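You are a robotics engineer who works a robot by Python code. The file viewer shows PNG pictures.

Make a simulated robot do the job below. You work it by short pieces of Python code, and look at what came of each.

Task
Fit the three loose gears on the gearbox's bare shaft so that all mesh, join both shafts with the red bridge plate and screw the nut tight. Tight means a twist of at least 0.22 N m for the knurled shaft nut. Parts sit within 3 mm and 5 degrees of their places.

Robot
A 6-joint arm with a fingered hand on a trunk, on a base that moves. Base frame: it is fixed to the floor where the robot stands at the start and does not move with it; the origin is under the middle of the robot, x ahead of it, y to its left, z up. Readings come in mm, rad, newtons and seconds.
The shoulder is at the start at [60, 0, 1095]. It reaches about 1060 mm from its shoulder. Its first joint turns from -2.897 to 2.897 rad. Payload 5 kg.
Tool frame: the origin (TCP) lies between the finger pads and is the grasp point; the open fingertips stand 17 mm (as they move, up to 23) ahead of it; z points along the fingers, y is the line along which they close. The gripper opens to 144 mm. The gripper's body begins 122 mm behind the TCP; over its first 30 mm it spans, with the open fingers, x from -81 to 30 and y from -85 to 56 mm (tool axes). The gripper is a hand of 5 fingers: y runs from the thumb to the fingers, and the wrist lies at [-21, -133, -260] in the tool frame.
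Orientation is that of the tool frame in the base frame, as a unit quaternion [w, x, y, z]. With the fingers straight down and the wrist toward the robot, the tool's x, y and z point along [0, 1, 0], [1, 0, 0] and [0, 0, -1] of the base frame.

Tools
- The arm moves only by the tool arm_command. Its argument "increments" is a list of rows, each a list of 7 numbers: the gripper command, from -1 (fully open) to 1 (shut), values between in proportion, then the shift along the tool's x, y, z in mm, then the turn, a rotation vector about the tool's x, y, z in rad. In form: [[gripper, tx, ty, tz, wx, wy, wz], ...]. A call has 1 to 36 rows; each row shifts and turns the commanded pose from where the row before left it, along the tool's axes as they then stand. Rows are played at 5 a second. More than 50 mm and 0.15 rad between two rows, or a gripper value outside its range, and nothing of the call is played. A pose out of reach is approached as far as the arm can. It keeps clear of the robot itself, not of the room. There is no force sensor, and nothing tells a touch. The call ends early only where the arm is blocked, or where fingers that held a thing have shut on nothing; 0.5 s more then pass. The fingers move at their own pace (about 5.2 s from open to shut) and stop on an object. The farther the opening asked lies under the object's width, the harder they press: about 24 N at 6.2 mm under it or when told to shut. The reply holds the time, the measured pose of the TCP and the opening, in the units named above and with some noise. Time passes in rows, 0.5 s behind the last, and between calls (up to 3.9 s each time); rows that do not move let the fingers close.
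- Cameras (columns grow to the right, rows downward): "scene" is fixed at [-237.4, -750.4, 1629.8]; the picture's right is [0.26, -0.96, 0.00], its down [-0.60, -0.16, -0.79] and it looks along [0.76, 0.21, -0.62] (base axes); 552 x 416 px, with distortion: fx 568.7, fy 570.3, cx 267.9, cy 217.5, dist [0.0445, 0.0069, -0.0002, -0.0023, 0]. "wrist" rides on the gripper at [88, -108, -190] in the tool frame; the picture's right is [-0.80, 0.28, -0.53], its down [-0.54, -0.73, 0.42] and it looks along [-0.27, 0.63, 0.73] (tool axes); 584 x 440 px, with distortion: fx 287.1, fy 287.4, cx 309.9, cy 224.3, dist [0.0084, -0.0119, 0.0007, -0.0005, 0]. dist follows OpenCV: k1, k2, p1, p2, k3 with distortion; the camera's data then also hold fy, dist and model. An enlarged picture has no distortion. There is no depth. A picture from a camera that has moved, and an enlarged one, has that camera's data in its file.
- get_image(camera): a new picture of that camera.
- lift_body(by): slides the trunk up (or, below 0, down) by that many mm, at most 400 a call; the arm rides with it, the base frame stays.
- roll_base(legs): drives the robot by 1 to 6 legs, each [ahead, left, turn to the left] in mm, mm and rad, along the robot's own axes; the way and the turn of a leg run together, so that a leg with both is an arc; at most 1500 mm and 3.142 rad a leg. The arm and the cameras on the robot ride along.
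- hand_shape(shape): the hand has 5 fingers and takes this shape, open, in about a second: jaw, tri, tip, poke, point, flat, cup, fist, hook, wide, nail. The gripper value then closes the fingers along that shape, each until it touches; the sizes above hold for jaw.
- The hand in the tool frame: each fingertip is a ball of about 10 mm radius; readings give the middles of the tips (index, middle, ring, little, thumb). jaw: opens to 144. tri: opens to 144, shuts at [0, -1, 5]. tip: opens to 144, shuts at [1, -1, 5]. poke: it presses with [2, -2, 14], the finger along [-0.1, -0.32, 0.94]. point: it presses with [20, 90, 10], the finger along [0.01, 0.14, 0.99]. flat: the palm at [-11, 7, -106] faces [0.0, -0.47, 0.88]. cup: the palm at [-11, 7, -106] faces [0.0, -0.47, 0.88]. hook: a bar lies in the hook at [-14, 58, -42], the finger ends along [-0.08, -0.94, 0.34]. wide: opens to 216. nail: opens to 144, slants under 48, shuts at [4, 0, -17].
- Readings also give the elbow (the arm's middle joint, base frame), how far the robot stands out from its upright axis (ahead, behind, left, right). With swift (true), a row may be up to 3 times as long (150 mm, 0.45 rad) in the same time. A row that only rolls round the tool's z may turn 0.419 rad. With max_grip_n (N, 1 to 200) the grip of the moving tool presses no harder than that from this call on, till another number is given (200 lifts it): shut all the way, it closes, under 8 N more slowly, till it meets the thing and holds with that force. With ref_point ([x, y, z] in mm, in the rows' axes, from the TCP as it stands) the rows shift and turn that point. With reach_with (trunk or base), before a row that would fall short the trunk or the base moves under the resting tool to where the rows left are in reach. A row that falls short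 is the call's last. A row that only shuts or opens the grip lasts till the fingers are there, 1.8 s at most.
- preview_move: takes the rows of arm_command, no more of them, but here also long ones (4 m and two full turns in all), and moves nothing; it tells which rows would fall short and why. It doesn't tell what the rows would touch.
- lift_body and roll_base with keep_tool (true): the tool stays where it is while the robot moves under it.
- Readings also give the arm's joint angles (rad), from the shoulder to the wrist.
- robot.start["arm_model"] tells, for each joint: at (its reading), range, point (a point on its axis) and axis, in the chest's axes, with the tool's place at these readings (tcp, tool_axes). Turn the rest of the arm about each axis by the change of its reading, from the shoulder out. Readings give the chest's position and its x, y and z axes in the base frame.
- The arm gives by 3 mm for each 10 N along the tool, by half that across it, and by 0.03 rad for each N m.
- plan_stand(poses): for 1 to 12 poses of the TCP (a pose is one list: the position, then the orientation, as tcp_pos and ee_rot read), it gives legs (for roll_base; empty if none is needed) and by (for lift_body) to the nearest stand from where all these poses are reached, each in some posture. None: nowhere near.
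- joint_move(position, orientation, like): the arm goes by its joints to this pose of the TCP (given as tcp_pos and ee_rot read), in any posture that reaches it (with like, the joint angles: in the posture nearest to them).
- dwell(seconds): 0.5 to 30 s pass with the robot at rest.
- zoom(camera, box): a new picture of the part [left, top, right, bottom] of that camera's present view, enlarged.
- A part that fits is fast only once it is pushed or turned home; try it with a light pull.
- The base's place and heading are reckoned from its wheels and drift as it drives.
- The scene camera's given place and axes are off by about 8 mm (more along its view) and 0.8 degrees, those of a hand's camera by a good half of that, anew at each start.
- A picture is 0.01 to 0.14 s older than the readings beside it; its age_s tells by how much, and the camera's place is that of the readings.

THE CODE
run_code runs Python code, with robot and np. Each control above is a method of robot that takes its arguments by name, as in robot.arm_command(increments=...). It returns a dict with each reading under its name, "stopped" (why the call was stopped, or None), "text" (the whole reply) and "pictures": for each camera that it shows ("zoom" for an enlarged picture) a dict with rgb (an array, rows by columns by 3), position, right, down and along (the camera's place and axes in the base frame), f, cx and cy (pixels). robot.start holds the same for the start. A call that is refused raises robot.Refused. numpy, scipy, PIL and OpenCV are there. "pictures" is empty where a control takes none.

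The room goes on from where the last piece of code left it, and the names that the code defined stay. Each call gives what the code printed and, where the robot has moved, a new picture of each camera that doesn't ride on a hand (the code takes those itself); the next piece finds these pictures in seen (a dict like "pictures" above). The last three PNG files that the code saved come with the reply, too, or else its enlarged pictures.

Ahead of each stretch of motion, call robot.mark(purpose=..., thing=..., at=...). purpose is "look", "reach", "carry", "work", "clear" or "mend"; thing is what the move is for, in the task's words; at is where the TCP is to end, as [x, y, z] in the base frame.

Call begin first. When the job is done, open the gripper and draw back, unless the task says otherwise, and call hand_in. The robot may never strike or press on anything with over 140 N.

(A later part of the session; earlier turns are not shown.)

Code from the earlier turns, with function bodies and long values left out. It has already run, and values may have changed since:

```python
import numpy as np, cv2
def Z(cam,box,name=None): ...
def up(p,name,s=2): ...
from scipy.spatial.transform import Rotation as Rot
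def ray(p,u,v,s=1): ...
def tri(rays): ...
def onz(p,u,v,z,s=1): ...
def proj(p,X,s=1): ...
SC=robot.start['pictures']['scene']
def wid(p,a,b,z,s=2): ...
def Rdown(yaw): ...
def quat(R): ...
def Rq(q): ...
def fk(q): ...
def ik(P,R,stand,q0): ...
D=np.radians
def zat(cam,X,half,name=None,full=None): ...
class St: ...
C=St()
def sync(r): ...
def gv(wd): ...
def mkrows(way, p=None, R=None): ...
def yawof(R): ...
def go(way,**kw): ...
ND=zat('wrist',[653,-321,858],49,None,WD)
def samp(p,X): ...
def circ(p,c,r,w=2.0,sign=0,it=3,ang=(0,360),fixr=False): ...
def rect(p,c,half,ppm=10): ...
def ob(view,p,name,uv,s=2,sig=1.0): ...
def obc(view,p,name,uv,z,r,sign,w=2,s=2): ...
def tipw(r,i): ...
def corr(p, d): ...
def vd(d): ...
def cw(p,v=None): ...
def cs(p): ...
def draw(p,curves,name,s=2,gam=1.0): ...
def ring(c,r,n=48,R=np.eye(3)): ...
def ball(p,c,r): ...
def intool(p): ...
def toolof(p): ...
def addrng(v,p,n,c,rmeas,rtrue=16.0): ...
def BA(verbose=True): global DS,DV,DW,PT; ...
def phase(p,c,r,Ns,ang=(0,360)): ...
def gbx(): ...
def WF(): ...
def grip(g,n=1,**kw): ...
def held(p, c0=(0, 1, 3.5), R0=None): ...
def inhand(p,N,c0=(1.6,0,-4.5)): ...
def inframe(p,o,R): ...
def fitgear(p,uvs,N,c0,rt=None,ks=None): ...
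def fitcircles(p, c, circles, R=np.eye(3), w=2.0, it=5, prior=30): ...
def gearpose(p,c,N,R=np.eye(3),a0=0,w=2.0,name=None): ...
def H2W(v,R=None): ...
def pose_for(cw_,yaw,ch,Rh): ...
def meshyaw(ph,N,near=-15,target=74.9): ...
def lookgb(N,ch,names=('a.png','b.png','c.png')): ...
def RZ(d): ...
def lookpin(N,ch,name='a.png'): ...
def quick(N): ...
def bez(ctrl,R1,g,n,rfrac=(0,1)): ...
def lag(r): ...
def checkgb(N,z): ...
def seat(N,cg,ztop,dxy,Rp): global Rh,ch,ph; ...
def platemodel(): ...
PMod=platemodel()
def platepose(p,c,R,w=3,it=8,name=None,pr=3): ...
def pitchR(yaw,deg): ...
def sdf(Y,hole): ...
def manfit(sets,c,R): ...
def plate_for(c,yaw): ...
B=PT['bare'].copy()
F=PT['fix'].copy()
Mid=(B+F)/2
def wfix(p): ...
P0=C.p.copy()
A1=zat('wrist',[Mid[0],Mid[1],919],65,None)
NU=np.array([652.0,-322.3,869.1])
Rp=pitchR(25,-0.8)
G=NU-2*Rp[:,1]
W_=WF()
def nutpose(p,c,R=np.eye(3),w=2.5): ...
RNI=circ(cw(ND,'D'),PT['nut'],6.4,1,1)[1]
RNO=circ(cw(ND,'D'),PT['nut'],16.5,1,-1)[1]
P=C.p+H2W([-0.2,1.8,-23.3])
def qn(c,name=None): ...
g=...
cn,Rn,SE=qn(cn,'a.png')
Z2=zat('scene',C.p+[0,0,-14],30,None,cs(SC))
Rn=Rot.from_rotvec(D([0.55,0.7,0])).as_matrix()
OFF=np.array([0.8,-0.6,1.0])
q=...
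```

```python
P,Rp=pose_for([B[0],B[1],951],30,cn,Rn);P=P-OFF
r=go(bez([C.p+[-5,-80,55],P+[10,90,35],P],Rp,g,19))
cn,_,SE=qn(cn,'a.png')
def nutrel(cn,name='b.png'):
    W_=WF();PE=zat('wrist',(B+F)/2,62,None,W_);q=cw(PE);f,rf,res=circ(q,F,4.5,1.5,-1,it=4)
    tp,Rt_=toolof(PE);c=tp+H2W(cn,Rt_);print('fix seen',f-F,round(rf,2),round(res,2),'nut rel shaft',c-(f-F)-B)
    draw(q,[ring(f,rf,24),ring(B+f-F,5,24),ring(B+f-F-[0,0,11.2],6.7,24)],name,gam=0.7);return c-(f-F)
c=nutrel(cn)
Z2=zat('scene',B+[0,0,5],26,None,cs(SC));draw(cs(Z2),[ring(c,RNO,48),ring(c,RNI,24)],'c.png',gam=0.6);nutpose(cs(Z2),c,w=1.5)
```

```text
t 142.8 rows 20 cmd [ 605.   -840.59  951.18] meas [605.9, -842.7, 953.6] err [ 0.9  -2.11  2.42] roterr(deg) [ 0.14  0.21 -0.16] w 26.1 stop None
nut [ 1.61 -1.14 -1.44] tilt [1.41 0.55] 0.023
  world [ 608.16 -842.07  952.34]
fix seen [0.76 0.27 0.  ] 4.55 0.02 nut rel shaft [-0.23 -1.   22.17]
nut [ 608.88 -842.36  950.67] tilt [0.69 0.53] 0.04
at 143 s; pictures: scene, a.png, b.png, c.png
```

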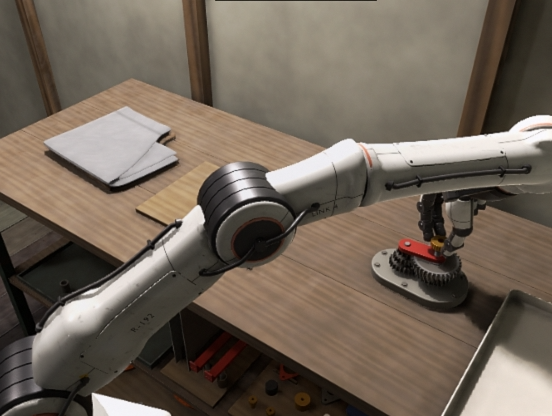

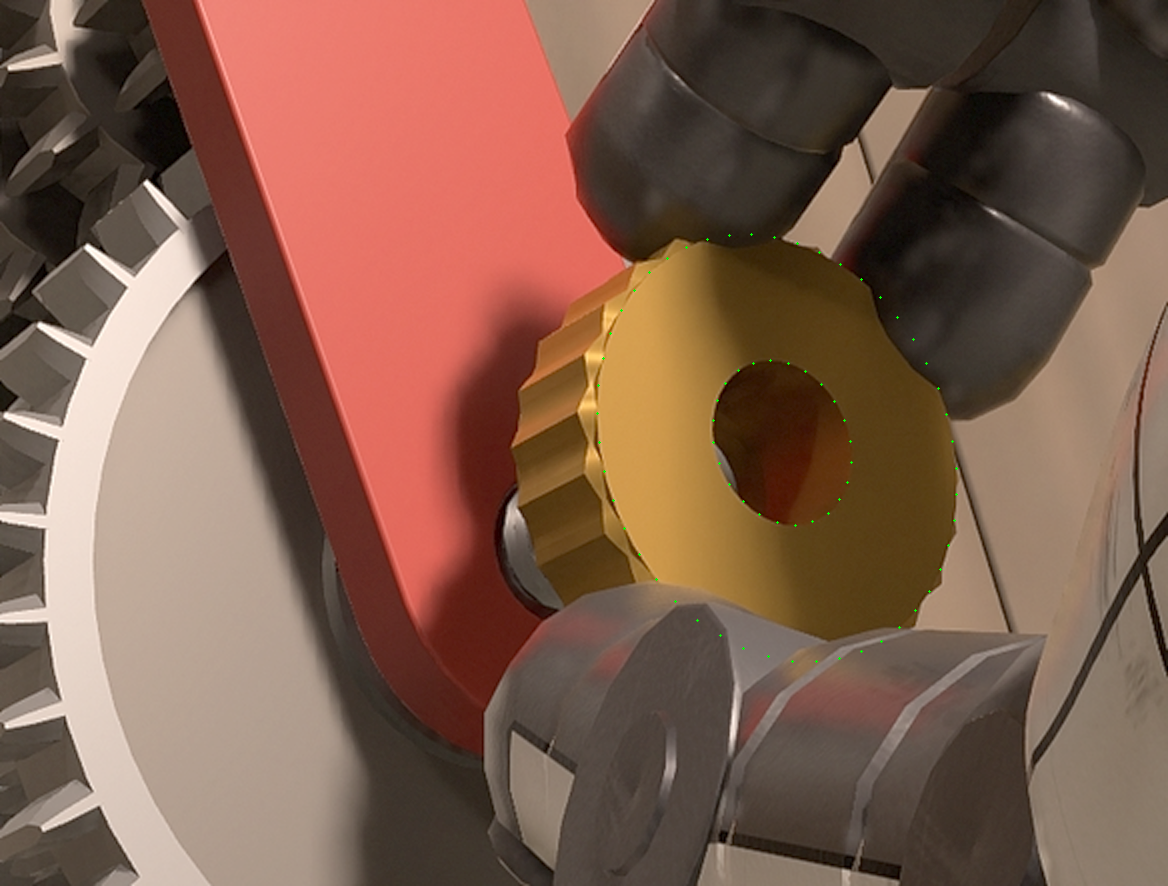

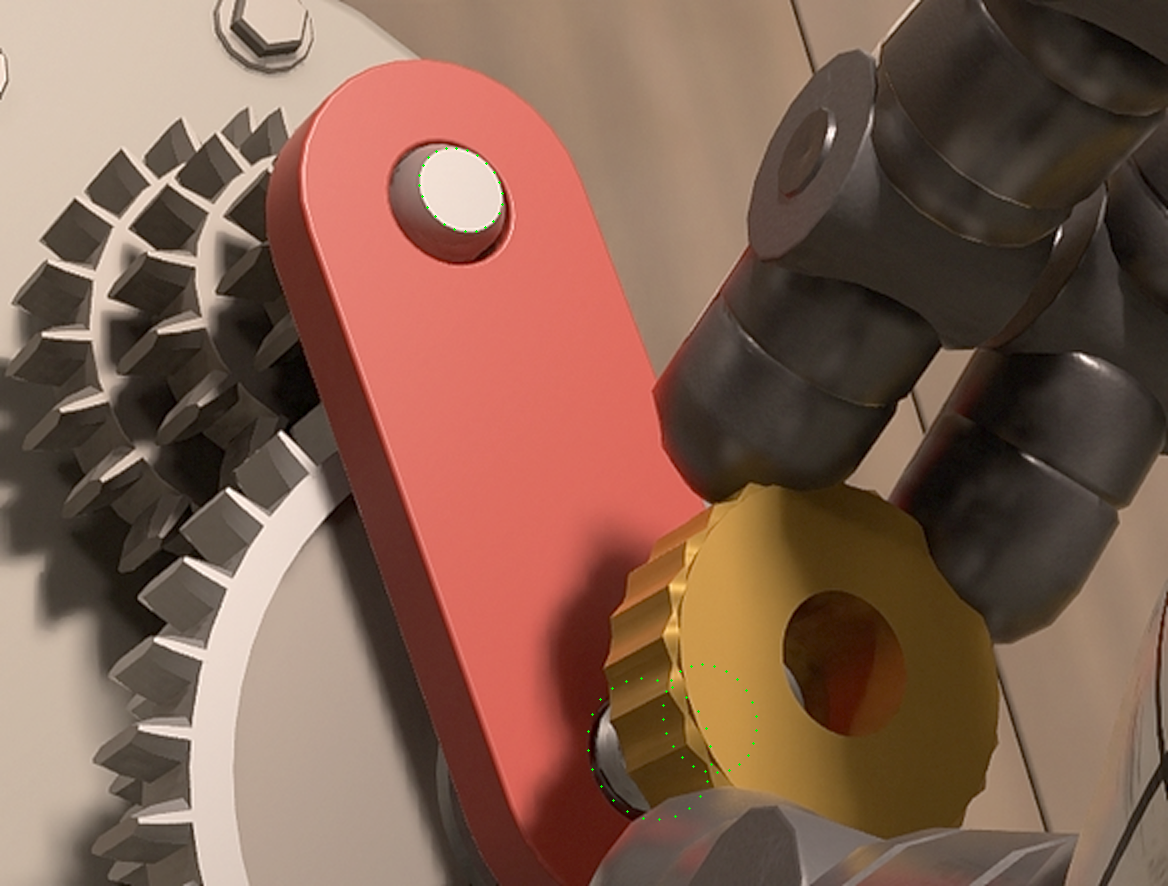

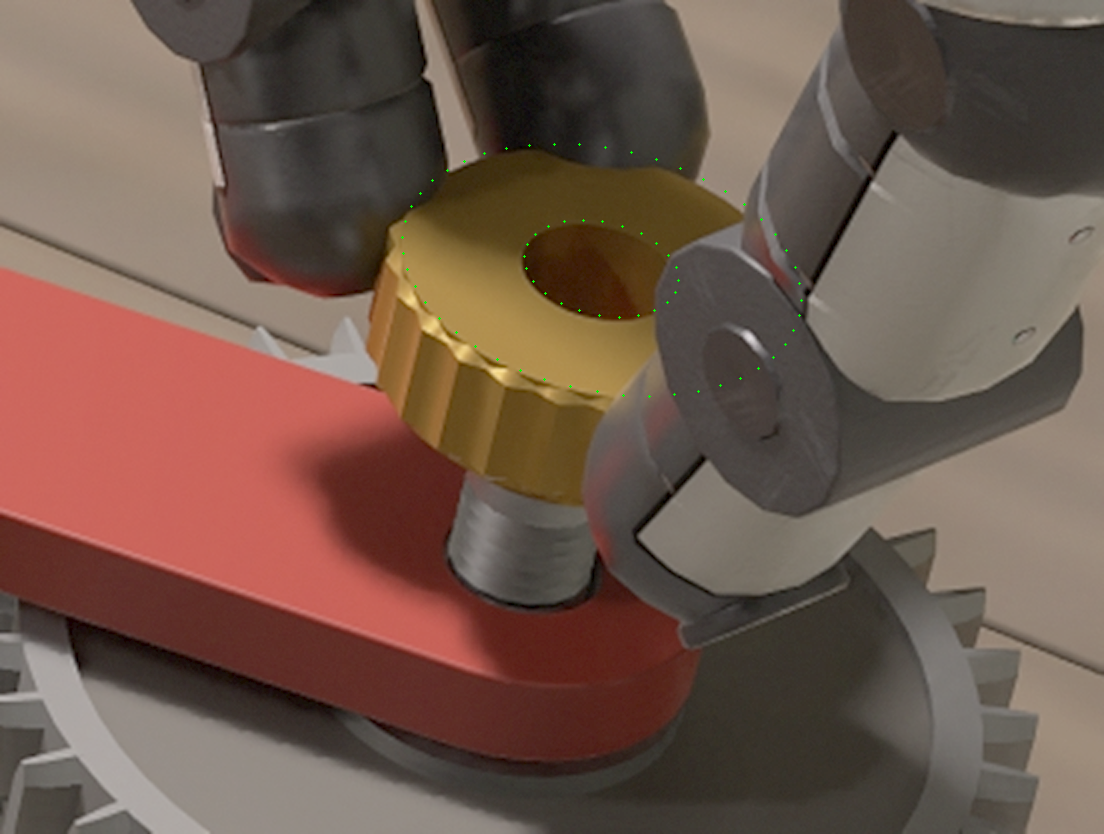

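```python
def nutz(p,z0,w=1.5):
    # scene view: top face fitted, then slid along the ray to the shaft's axis
    c,R,res=fitcircles(p,[B[0],B[1],z0],[(0,0,0,RNI,1,0,360),(0,0,0,RNO,0,0,360)],np.eye(3),w)
    o=p['position'];d=c-o;t=((B-[0.23,0,0]-o)[:2]@d[:2])/(d[:2]@d[:2]);c=o+t*d;print('scene nut',c,round(res,3));return c
P=C.p+[0.3,1.0,0];Rp=Rot.from_rotvec(D([-0.25,-0.2,0])).as_matrix()@C.R
r=go([(P-[0,0,3],Rp,g,4),(P-[0,0,10],Rp,g,1.8)])
cn,_,SE=qn(cn);c=nutrel(cn)
Z2=zat('scene',B+[0,0,5],26,None,cs(SC));cz=nutz(cs(Z2),c[2]);draw(cs(Z2),[ring(cz,RNO,48),ring(cz,RNI,24)],'c.png',gam=0.6)
```

```text
t 144.2 rows 5 cmd [ 605.3  -839.59  941.18] meas [604.1, -841.6, 942.9] err [-1.2  -2.01  1.72] roterr(deg) [-0.18  0.34 -0.26] w 25.5 stop None
nut [ 0.92 -1.04 -1.07] tilt [1.12 0.3 ] 0.022
  world [ 606.72 -842.01  942.15]
fix seen [-1.24 -0.6   0.  ] 4.53 0.02 nut rel shaft [ 0.34 -0.07 11.97]
scene nut [ 607.38 -841.46  942.41] 0.049
at 144 s; pictures: scene, b.png, c.png
```

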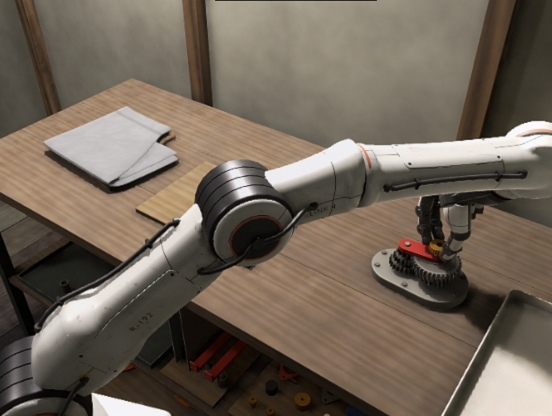

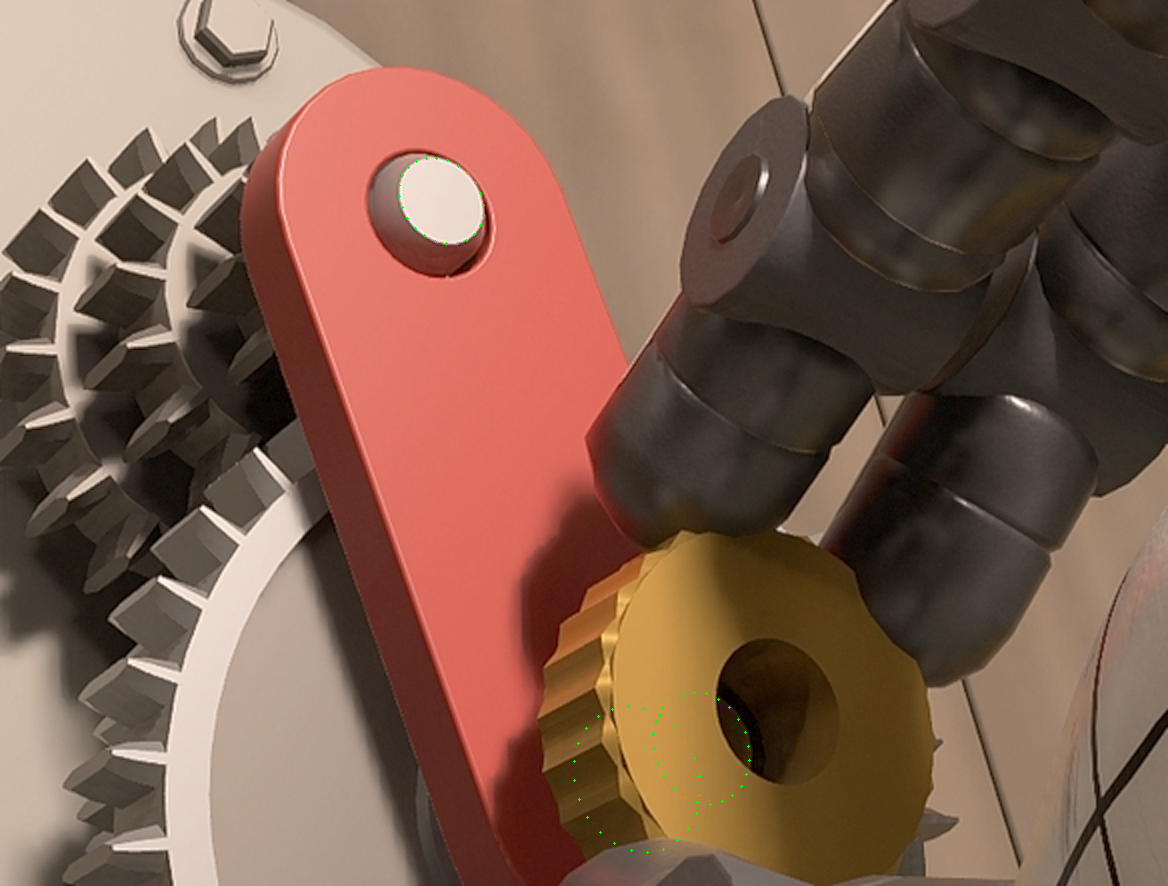

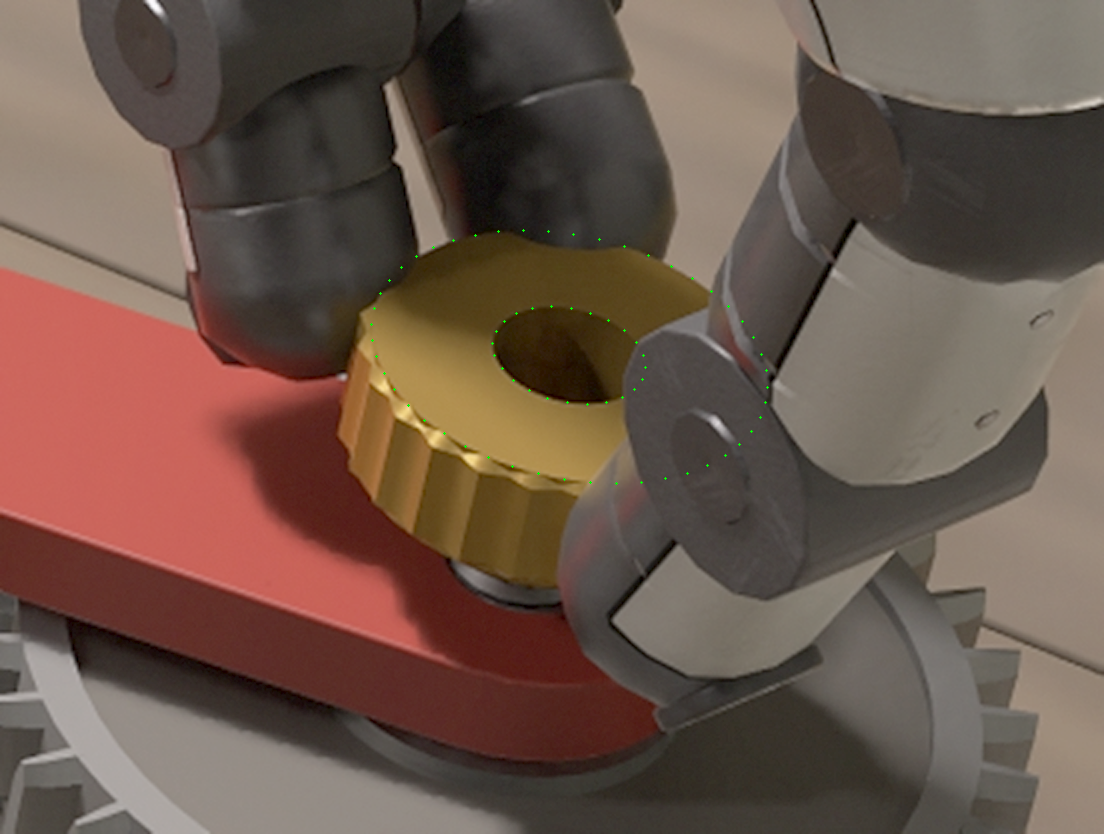

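```python
r=go([(C.p+[-0.1,0,-3.5],C.R,g,1.2)])
cn,_,SE=qn(cn);c=nutrel(cn)
Z2=zat('scene',B+[0,0,5],26,None,cs(SC));cz=nutz(cs(Z2),c[2]);draw(cs(Z2),[ring(cz,RNO,48),ring(cz,RNI,24)],'c.png',gam=0.6)
```

```text
t 145.0 rows 3 cmd [ 605.2  -839.59  937.68] meas [604.1, -841.5, 942.4] err [-1.1  -1.91  4.72] roterr(deg) [-0.08  0.29 -0.26] w 25.0 stop None
nut [ 1.   -1.29 -0.78] tilt [0.95 0.41] 0.025
  world [ 607.2  -840.82  941.95]
fix seen [-0.77  0.69  0.  ] 4.53 0.02 nut rel shaft [ 0.35 -0.17 11.78]
scene nut [ 607.38 -841.45  942.4 ] 0.039
at 145 s; pictures: scene, b.png, c.png
```

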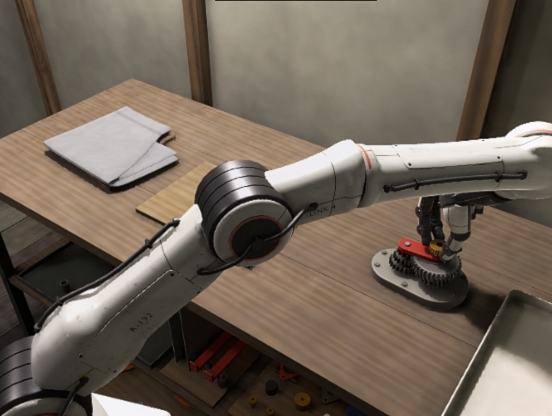

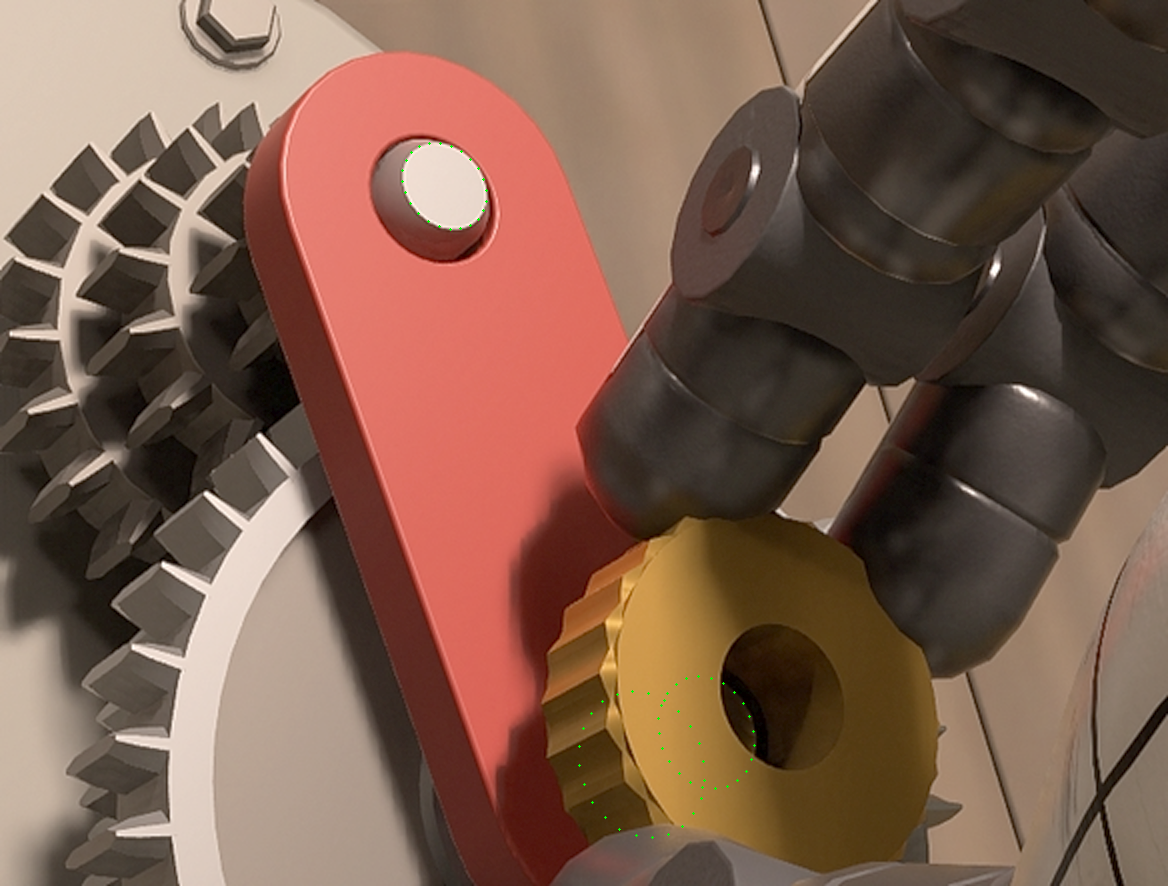

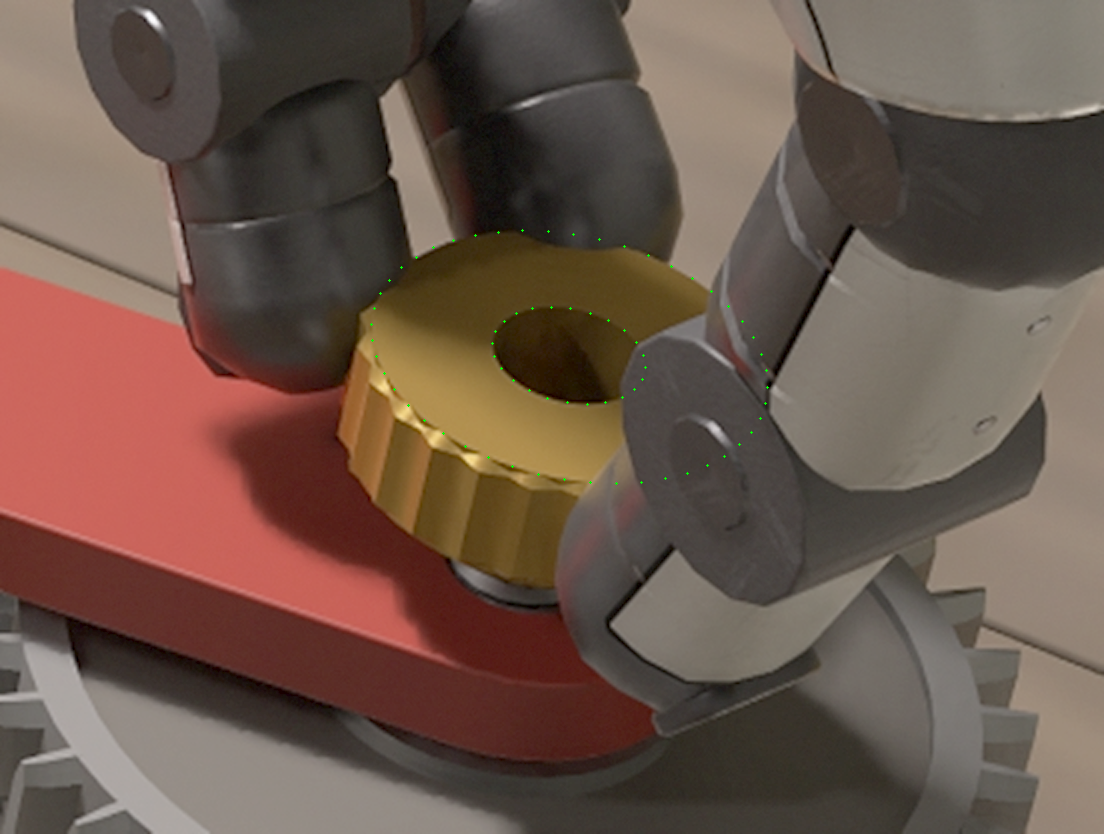

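```python
cc=C.p+H2W(cn);print(cc)
cn0=np.array([1.2,-1.0,-1.0]);Rb=Rot.from_rotvec(D([0.08,-0.2,0])).as_matrix()
def npose(yaw,z,xy,Rh=np.eye(3)):
    P,R=pose_for([xy[0],xy[1],z],yaw,cn0,Rh);return P,Rb@R
XY=np.array([607.0,-840.4])
way=[]
for i in range(1,21):
    t=i/20;Rh_=Rot.from_rotvec(D([0.55,0.7,0])*(1-t)).as_matrix()
    way.append((*npose(30-165*t,939.3-1.0*t,cc[:2]+(XY-cc[:2])*min(1,3*t),Rh_),g,20,0.1495))
robot.mark(purpose='work',thing='knurled shaft nut',at=way[-1][0].tolist())
r=go(way);print(r['fingertips'],r['joint angles'])
cn,_,SE=qn(cn,'a.png')
Z2=zat('scene',B+[0,0,5],26,None,cs(SC));cz=nutz(cs(Z2),941.3);draw(cs(Z2),[ring(cz,RNO,48),ring(cz,RNI,24)],'c.png',gam=0.6)
```

```text
[ 606.73 -840.22  936.93]
t 149.4 rows 20 cmd [ 608.56 -840.26  939.3 ] meas [608.8, -842.3, 941.9] err [ 0.24 -2.04  2.6 ] roterr(deg) [-0.27  0.03 -0.28] w 24.2 stop None
[[13.2, 20.3, 5.5], [-13.1, 21.5, 5.2], [-35.7, -5.9, -92.9], [-52.3, -8.3, -100.2], [-0.5, -24.7, 4.2]] [0.59, 0.764, 0.0, 0.935, -1.253, 1.916, 1.185]
nut [ 1.12 -1.66 -0.93] tilt [-0.33  0.04] 0.019
  world [ 607.91 -842.2   941.02]
scene nut [ 607.38 -841.44  941.62] 0.049
at 149 s; pictures: scene, a.png, c.png
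```

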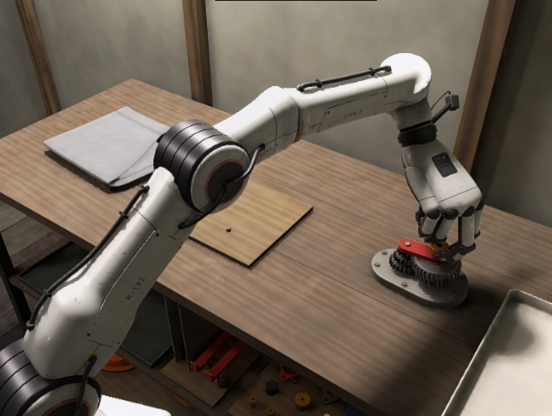

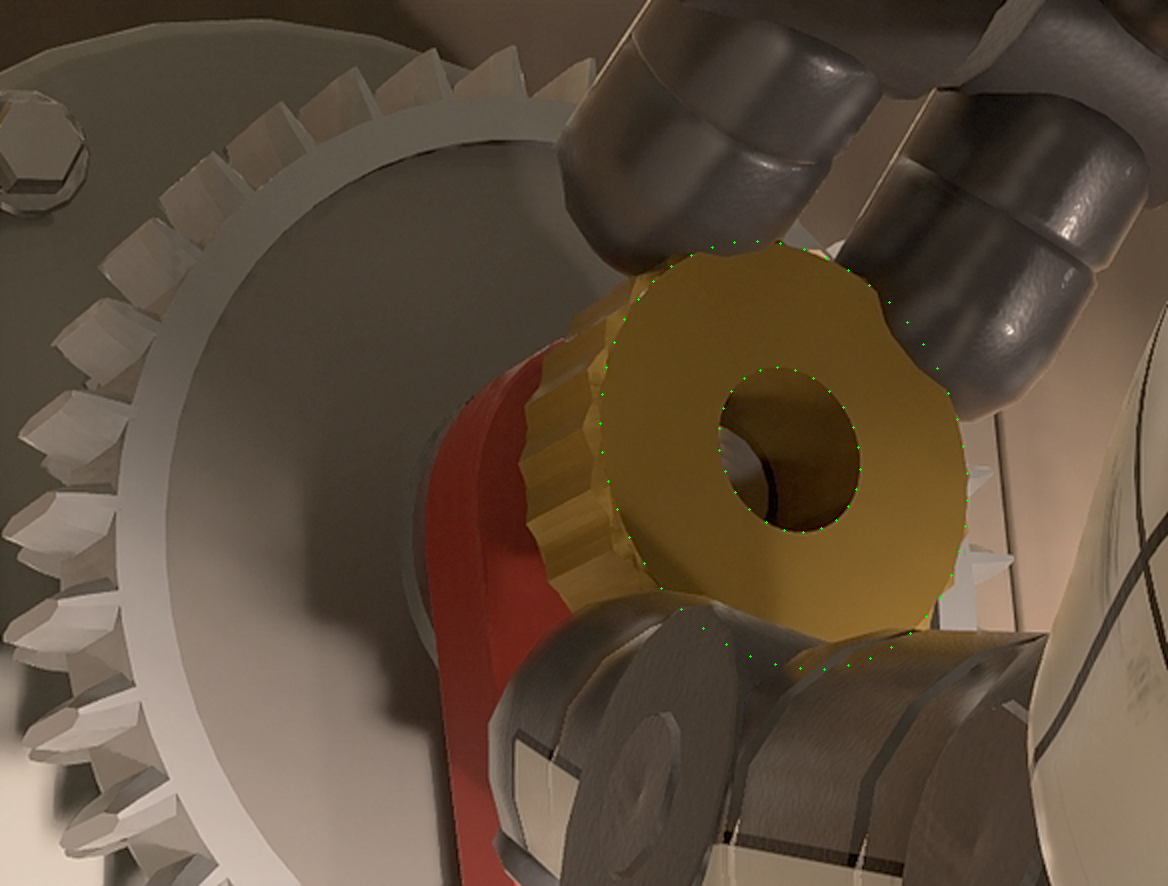

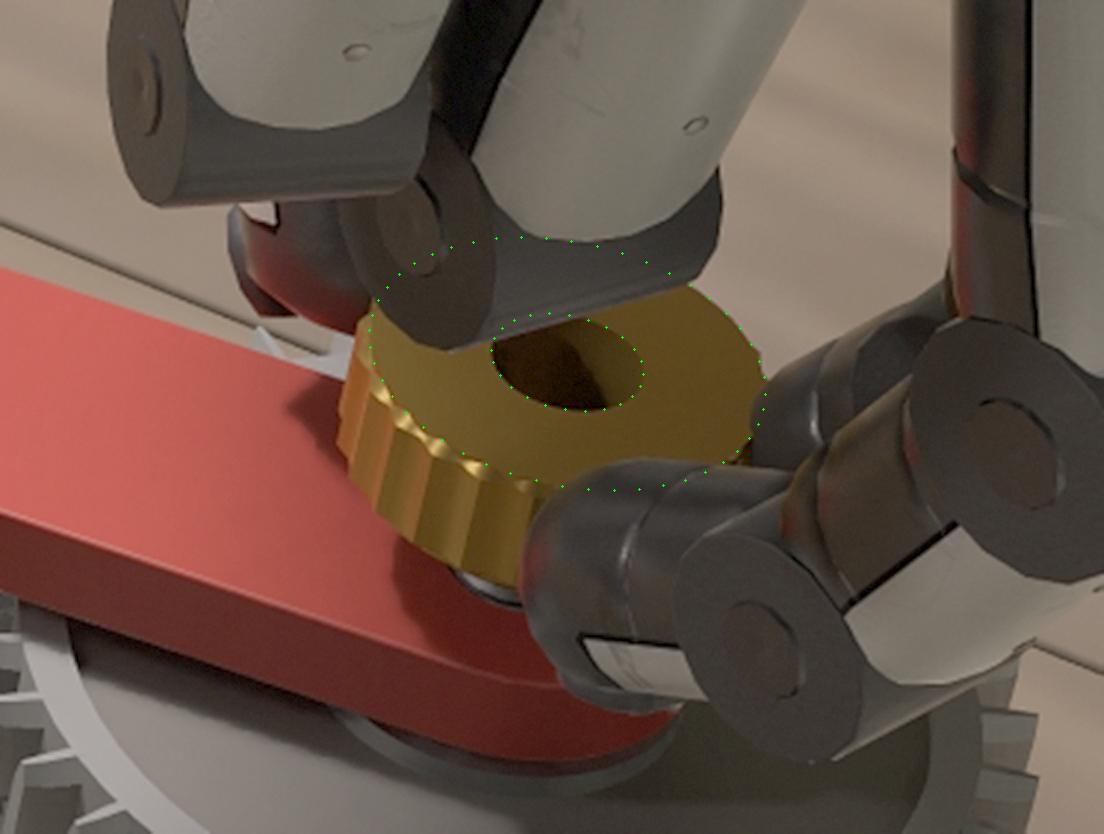

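```python
REF=np.array([-0.9,1.2,1.0])
def rollrows(deg,n,gs):
    t=np.arange(n+1)/n;s=0.45*t+0.55*(0.5-0.5*np.cos(np.pi*t));d=np.diff(s)*D(deg)
    gs=[gs]*n if np.isscalar(gs) else gs
    return [[float(a),0,0,0,0,0,float(x)] for a,x in zip(gs,d)]
def play(rows,**kw):
    r=robot.arm_command(increments=rows,ref_point=REF.tolist(),**kw)
    c=C.p+C.R@REF;R=C.R.copy()
    for x in rows: c=c+R@np.array(x[1:4]);R=R@Rot.from_rotvec(x[4:7]).as_matrix()
    C.p=c-R@REF;C.R=R;C.r=r;Rm=Rq(r['ee_rot'])
    print('t',r['time_s'],'yaw',round(yawof(R),1),'cmd',C.p,'err',np.array(r['tcp_pos'])-C.p,'roterr',np.degrees(Rot.from_matrix(Rm@R.T).as_rotvec()),'w',r['width'],'stop',r['stopped']);return r
def back(deg,dz=0.0,n=11):
    return [[gv(40),0,0,0,0,0,0]]+([[gv(48),0,0,float(dz),0,0,0]] if dz else [])+rollrows(-deg,n,[gv(48)]*(n-2)+[gv(41)]*2)
rows=back(170,-1.2)
print(robot.preview_move(increments=rows+rollrows(180,13,g))['text'])
r=play(rows)
cn,_,SE=qn(cn,'a.png')
Z2=zat('scene',B+[0,0,5],26,None,cs(SC));cz=nutz(cs(Z2),cz[2]);draw(cs(Z2),[ring(cz,RNO,48),ring(cz,RNI,24)],'c.png',gam=0.6)
```

```text
every row is in reach
fingertips at the last pose, as now bent (base frame): [[601.0, -864.0, 937.0], [584.0, -843.0, 938.0], [594.0, -809.0, 1036.0], [587.0, -794.0, 1043.0], [630.0, -828.0, 939.0]]
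t 153.8 yaw 35.0 cmd [ 605.57 -840.42  940.49] err [ 0.73 -1.68  2.51] roterr [-0.03  0.05 -0.18] w 43.5 stop None
nut [ 1.8   0.62 -1.02] tilt [ 0.07 -0.03] 0.022
  world [ 607.77 -841.21  941.26]
scene nut [ 607.38 -841.45  941.61] 0.038
at 154 s; pictures: scene, a.png, c.png
```

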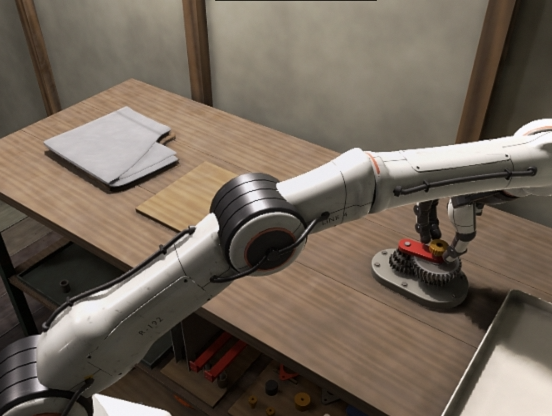

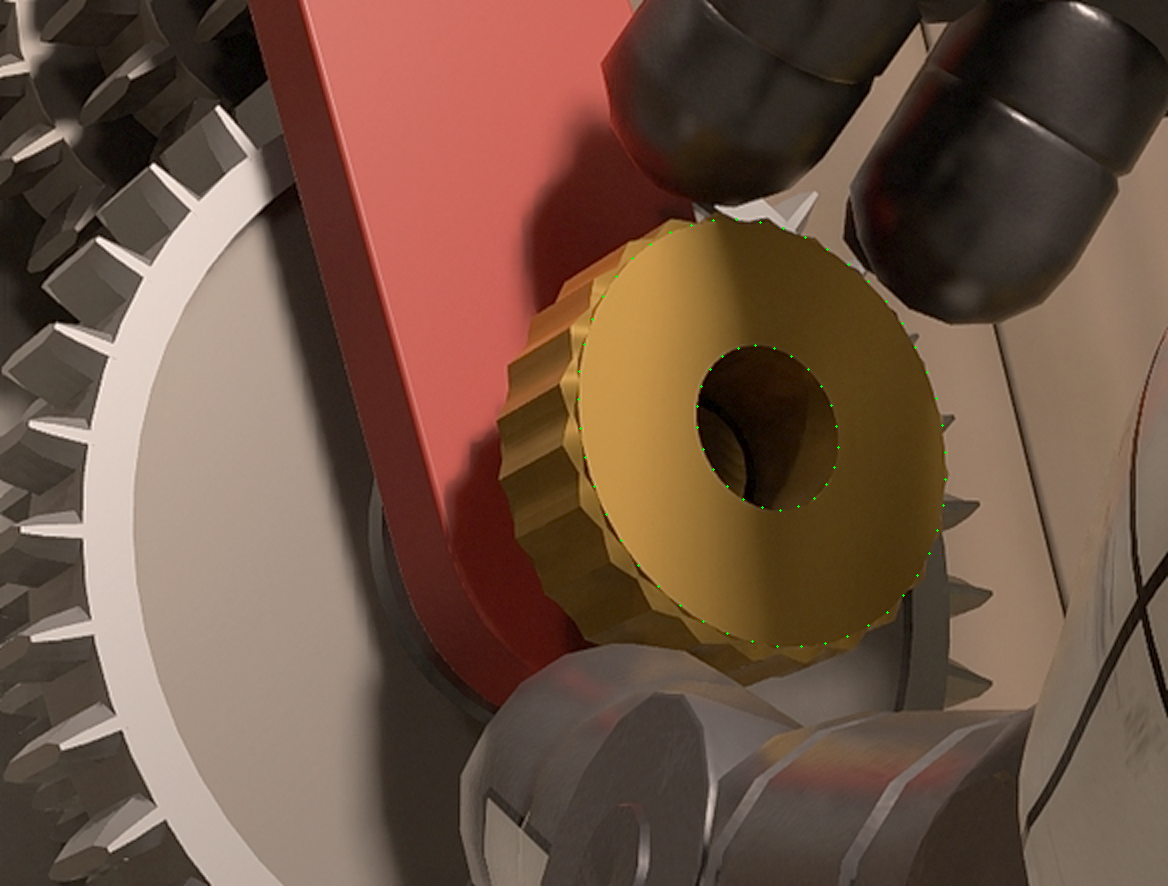

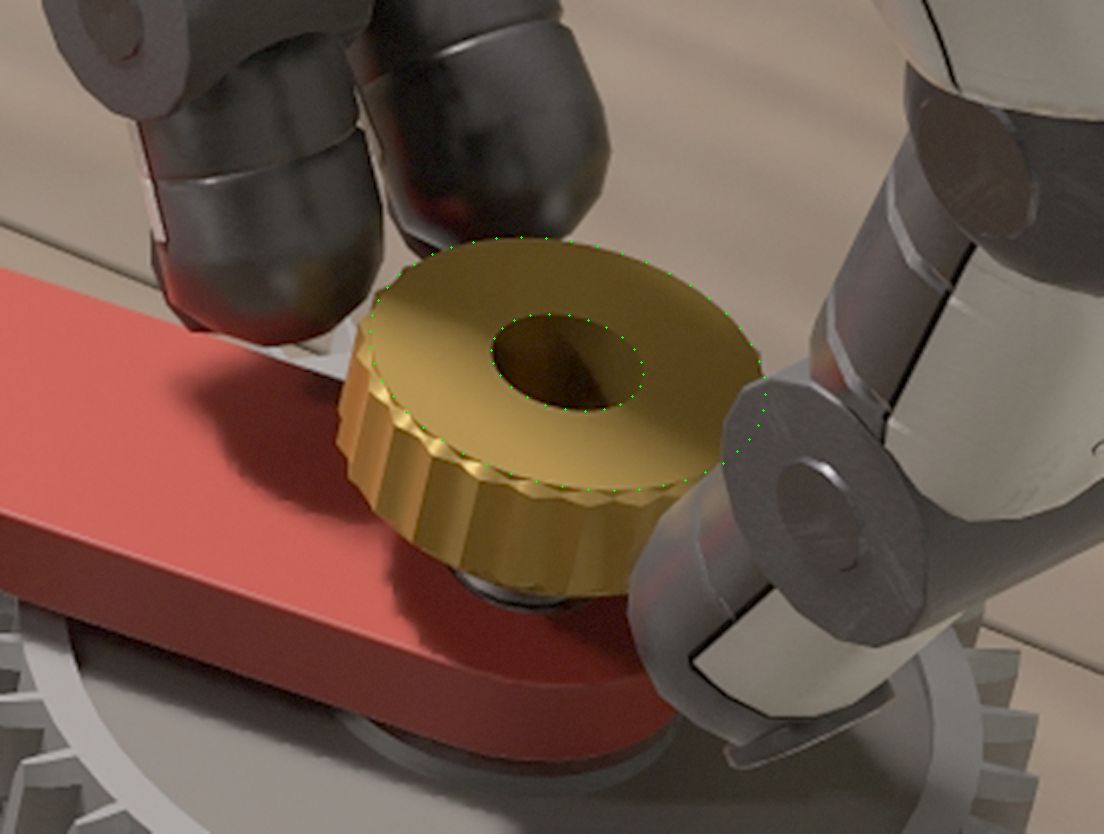

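```python
REF=np.array([-0.6,1.4,1.0])
def fwd(deg=180,n=13,shift=None,gg=None):
    gg=g if gg is None else gg
    rows=rollrows(deg,n,gg)
    for x in rows: x[3]=x[6]/(2*np.pi)*1.75
    pre=[[gg,*map(float,C.R.T@np.array(shift)),0,0,0]] if shift is not None else []
    return pre+[[gg,0,0,0,0,0,0]]+rows
robot.mark(purpose='work',thing='knurled shaft nut',at=[608.5,-841,935.5])
try:
    r=play(fwd(shift=[-0.2,0.7,0]));FEED=True
except robot.Refused as e:
    print(e);FEED=False
if FEED:
    cn,_,SE=qn([1.3,-0.8,-1],'a.png')
    Z2=zat('scene',B+[0,0,5],26,None,cs(SC));cz=nutz(cs(Z2),cz[2]-0.87);draw(cs(Z2),[ring(cz,RNO,48),ring(cz,RNI,24)],'c.png',gam=0.6)
```

```text
t 158.3 yaw -145.0 cmd [ 608.35 -839.1   939.63] err [ 1.35 -1.1   0.77] roterr [-0.03  0.3  -0.03] w 24.9 stop None
nut [ 2.61 -0.32 -0.5 ] tilt [ 0.14 -0.11] 0.023
  world [ 608.28 -841.59  938.83]
scene nut [ 607.38 -841.44  940.77] 0.038
at 158 s; pictures: scene, a.png, c.png
```

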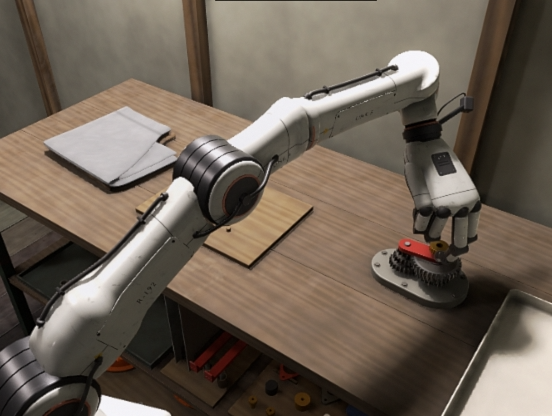

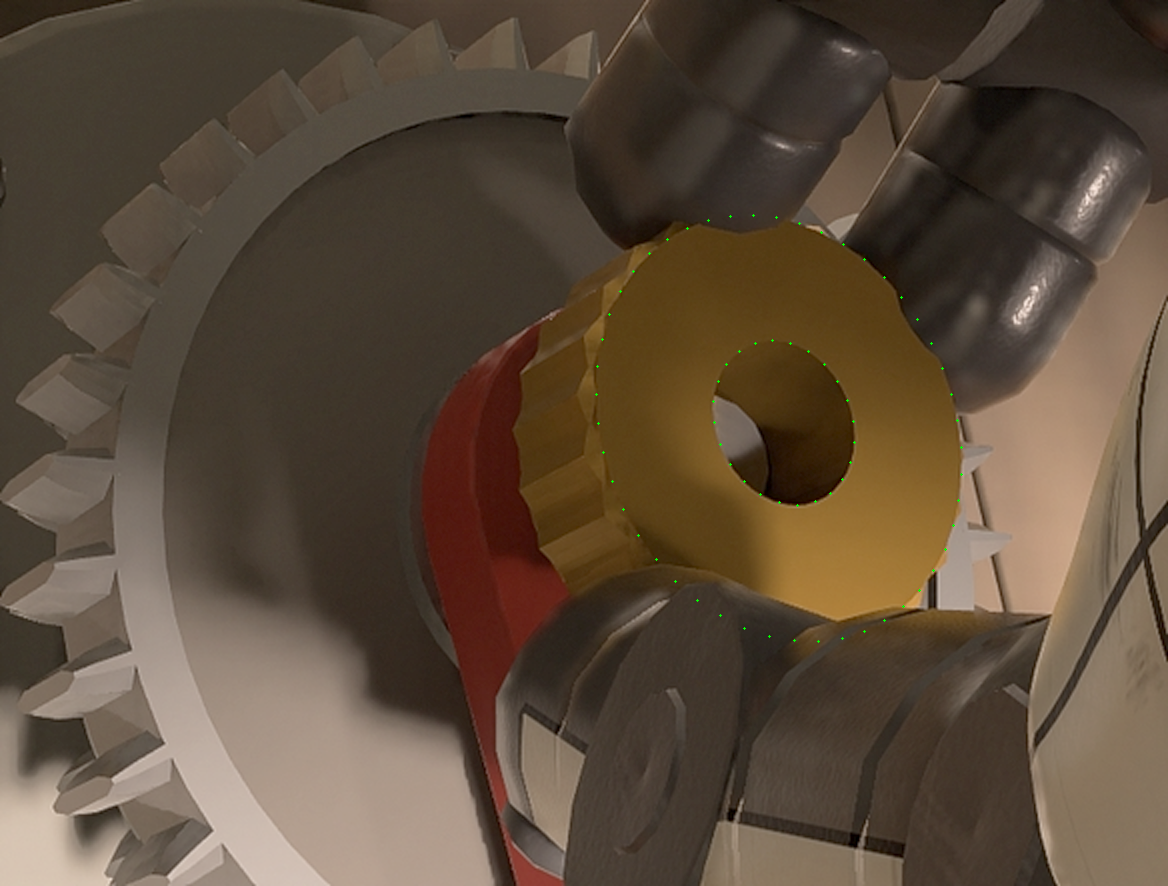

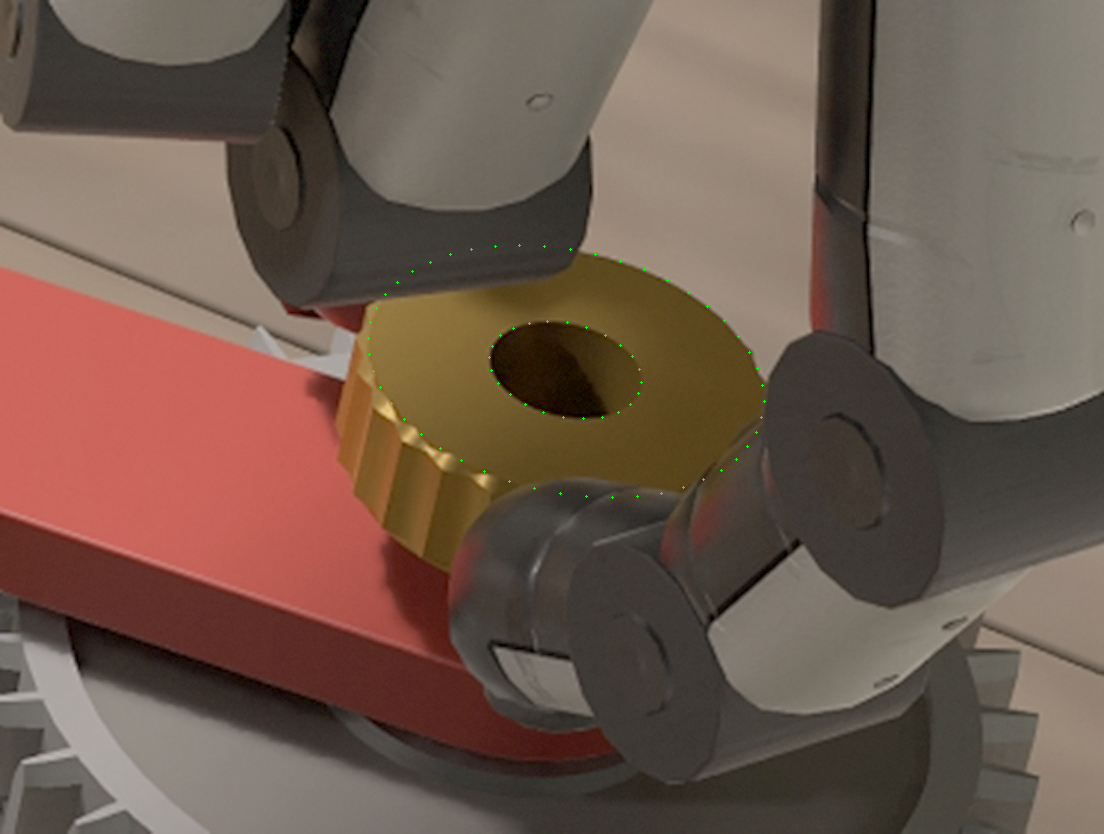

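```python
def cycle(dz=0.0,deg=180,n=13):
    global cz,cn
    r=play(back(35-yawof(C.R),dz)+fwd(deg,n))
    cn,_,SE=qn([1.8,-0.6,cn[2]],'a.png')
    Z2=zat('scene',B+[0,0,5],26,None,cs(SC));z0=cz[2];cz=nutz(cs(Z2),cz[2]-0.7);draw(cs(Z2),[ring(cz,RNO,48),ring(cz,RNI,24)],'c.png',gam=0.6)
    print('   down by',round(z0-cz[2],2));return r,z0-cz[2]
for i in range(4):
    r,d=cycle()
    if r['stopped'] or not 0.72<d<1.0: break
```

```text
t 166.8 yaw -145.0 cmd [ 608.36 -839.1   938.75] err [ 0.74 -1.6   1.25] roterr [-0.18  0.25 -0.03] w 26.2 stop None
nut [ 1.71 -0.83 -0.41] tilt [ 0.03 -0.03] 0.023
  world [ 608.29 -839.95  939.92]
scene nut [ 607.38 -841.43  939.9 ] 0.037
   down by 0.87
t 175.1 yaw -145.0 cmd [ 608.36 -839.1   937.88] err [-0.06 -1.4   2.22] roterr [-0.18  0.25 -0.18] w 27.2 stop None
nut [ 2.32  0.02 -0.57] tilt [0.06 0.06] 0.022
  world [ 608.43 -841.17  938.04]
scene nut [ 607.38 -841.44  939.05] 0.036
   down by 0.85
t 183.8 yaw -145.0 cmd [ 608.36 -839.1   937.  ] err [ 0.04 -2.2   0.4 ] roterr [-0.29  0.05 -0.18] w 24.8 stop None
nut [-0.91  1.61  4.79] tilt [-1.49  1.95] 0.038
  world [ 612.8  -842.39  941.9 ]
scene nut [ 607.38 -841.43  938.2 ] 0.038
   down by 0.85
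t 192.3 yaw -145.0 cmd [ 608.36 -839.09  936.13] err [1.84 0.09 0.97] roterr [-0.28  0.31 -0.18] w 26.4 stop None
nut [0.02 2.68 4.76] tilt [-0.91  2.18] 0.041
  world [ 611.55 -842.07  940.4 ]
scene nut [ 607.38 -841.41  937.34] 0.038
   down by 0.86
at 192 s; pictures: scene, a.png, c.png
```

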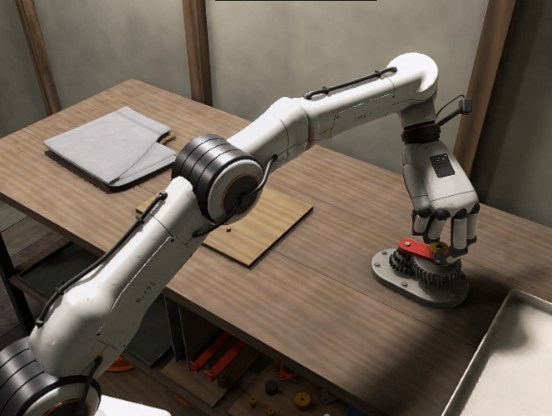

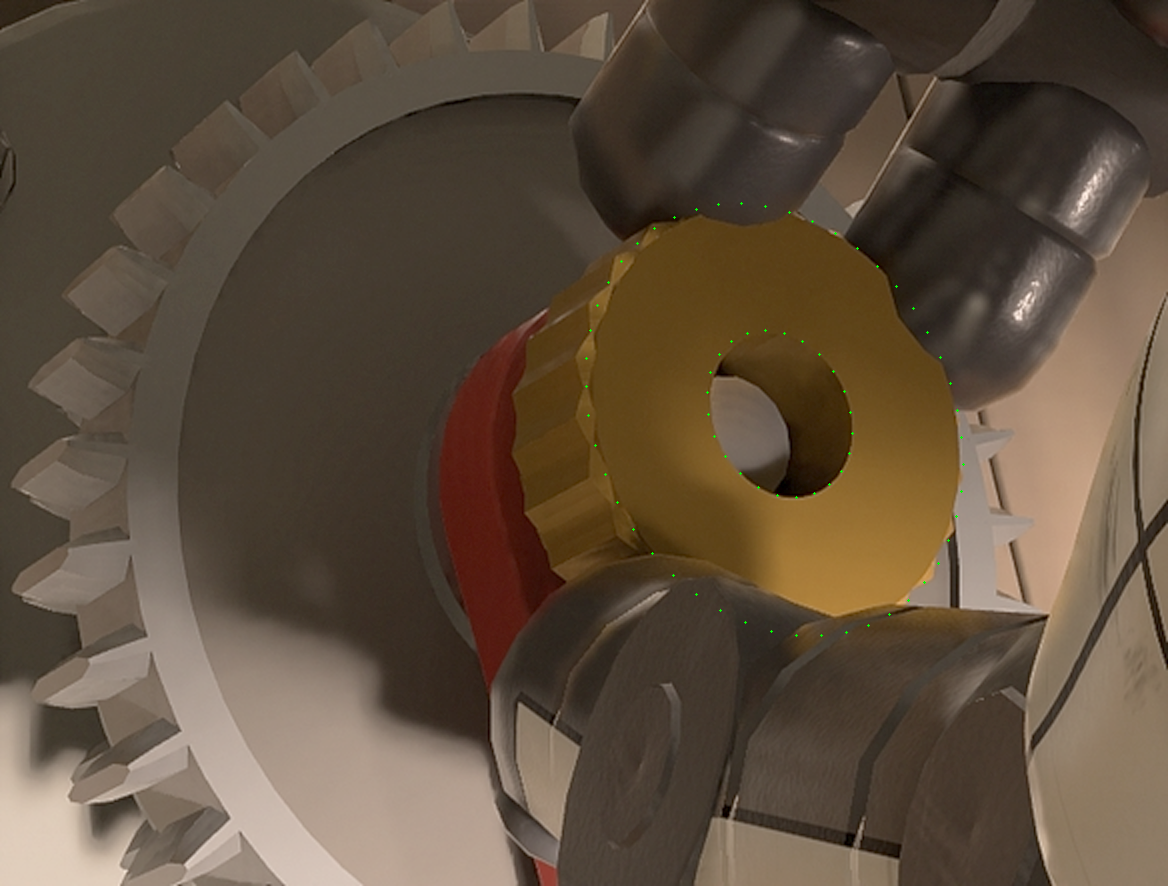

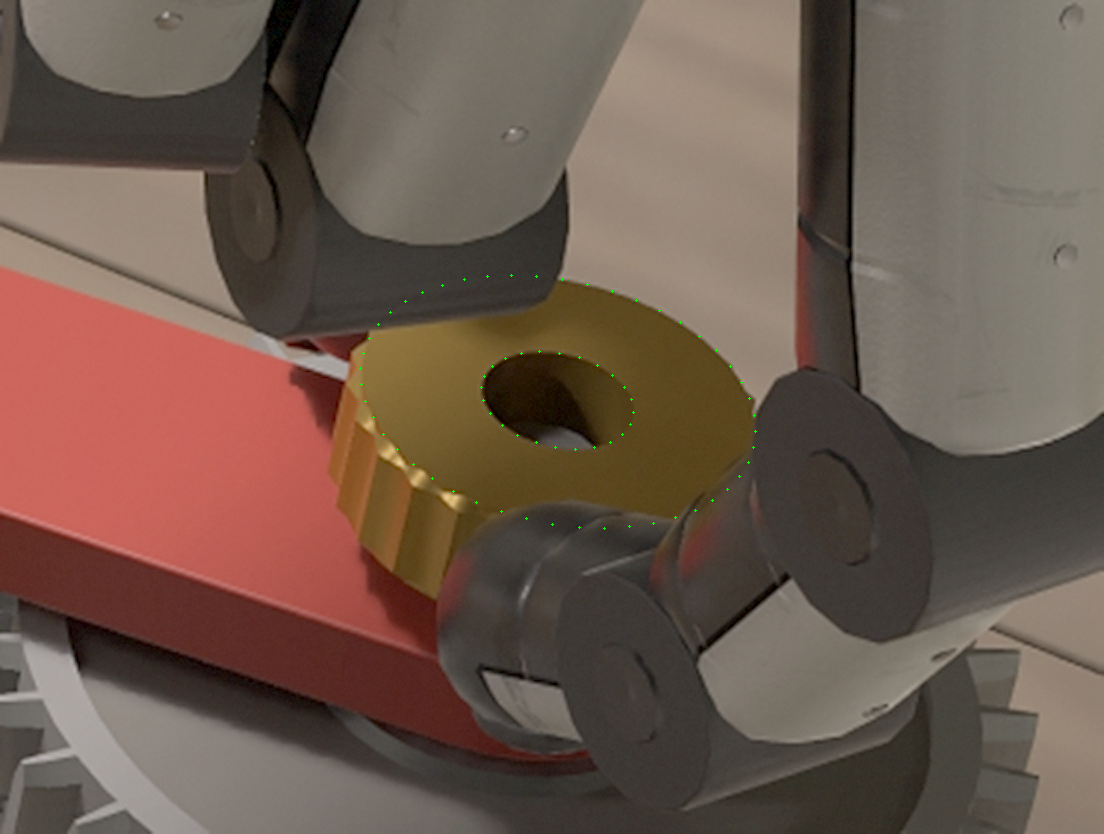

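```python
cn=np.array([1.8,-0.6,-0.6])
for dz in (0.0,-0.9):
    cn[2]=-1;r,d=cycle(dz)
    if r['stopped'] or not 0.75<d<1.0: break
```

```text
t 200.9 yaw -145.0 cmd [ 608.37 -839.09  935.25] err [ 2.03 -2.71  1.35] roterr [-0.39 -0.15 -0.28] w 24.1 stop None
nut [-1.1   1.91  5.49] tilt [-0.93  2.03] 0.039
  world [ 611.99 -842.13  940.54]
scene nut [ 607.38 -841.41  936.47] 0.026
   down by 0.87
t 210.4 yaw -145.0 cmd [ 608.37 -839.09  935.28] err [ 1.23 -1.01  0.42] roterr [-0.08  0.2   0.08] w 29.1 stop None
nut [0.74 1.16 2.14] tilt [-3.45  0.82] 0.071
  world [ 610.66 -842.47  937.7 ]
scene nut [ 607.38 -841.48  935.55] 0.056
   down by 0.92
at 210 s; pictures: scene, a.png, c.png
```

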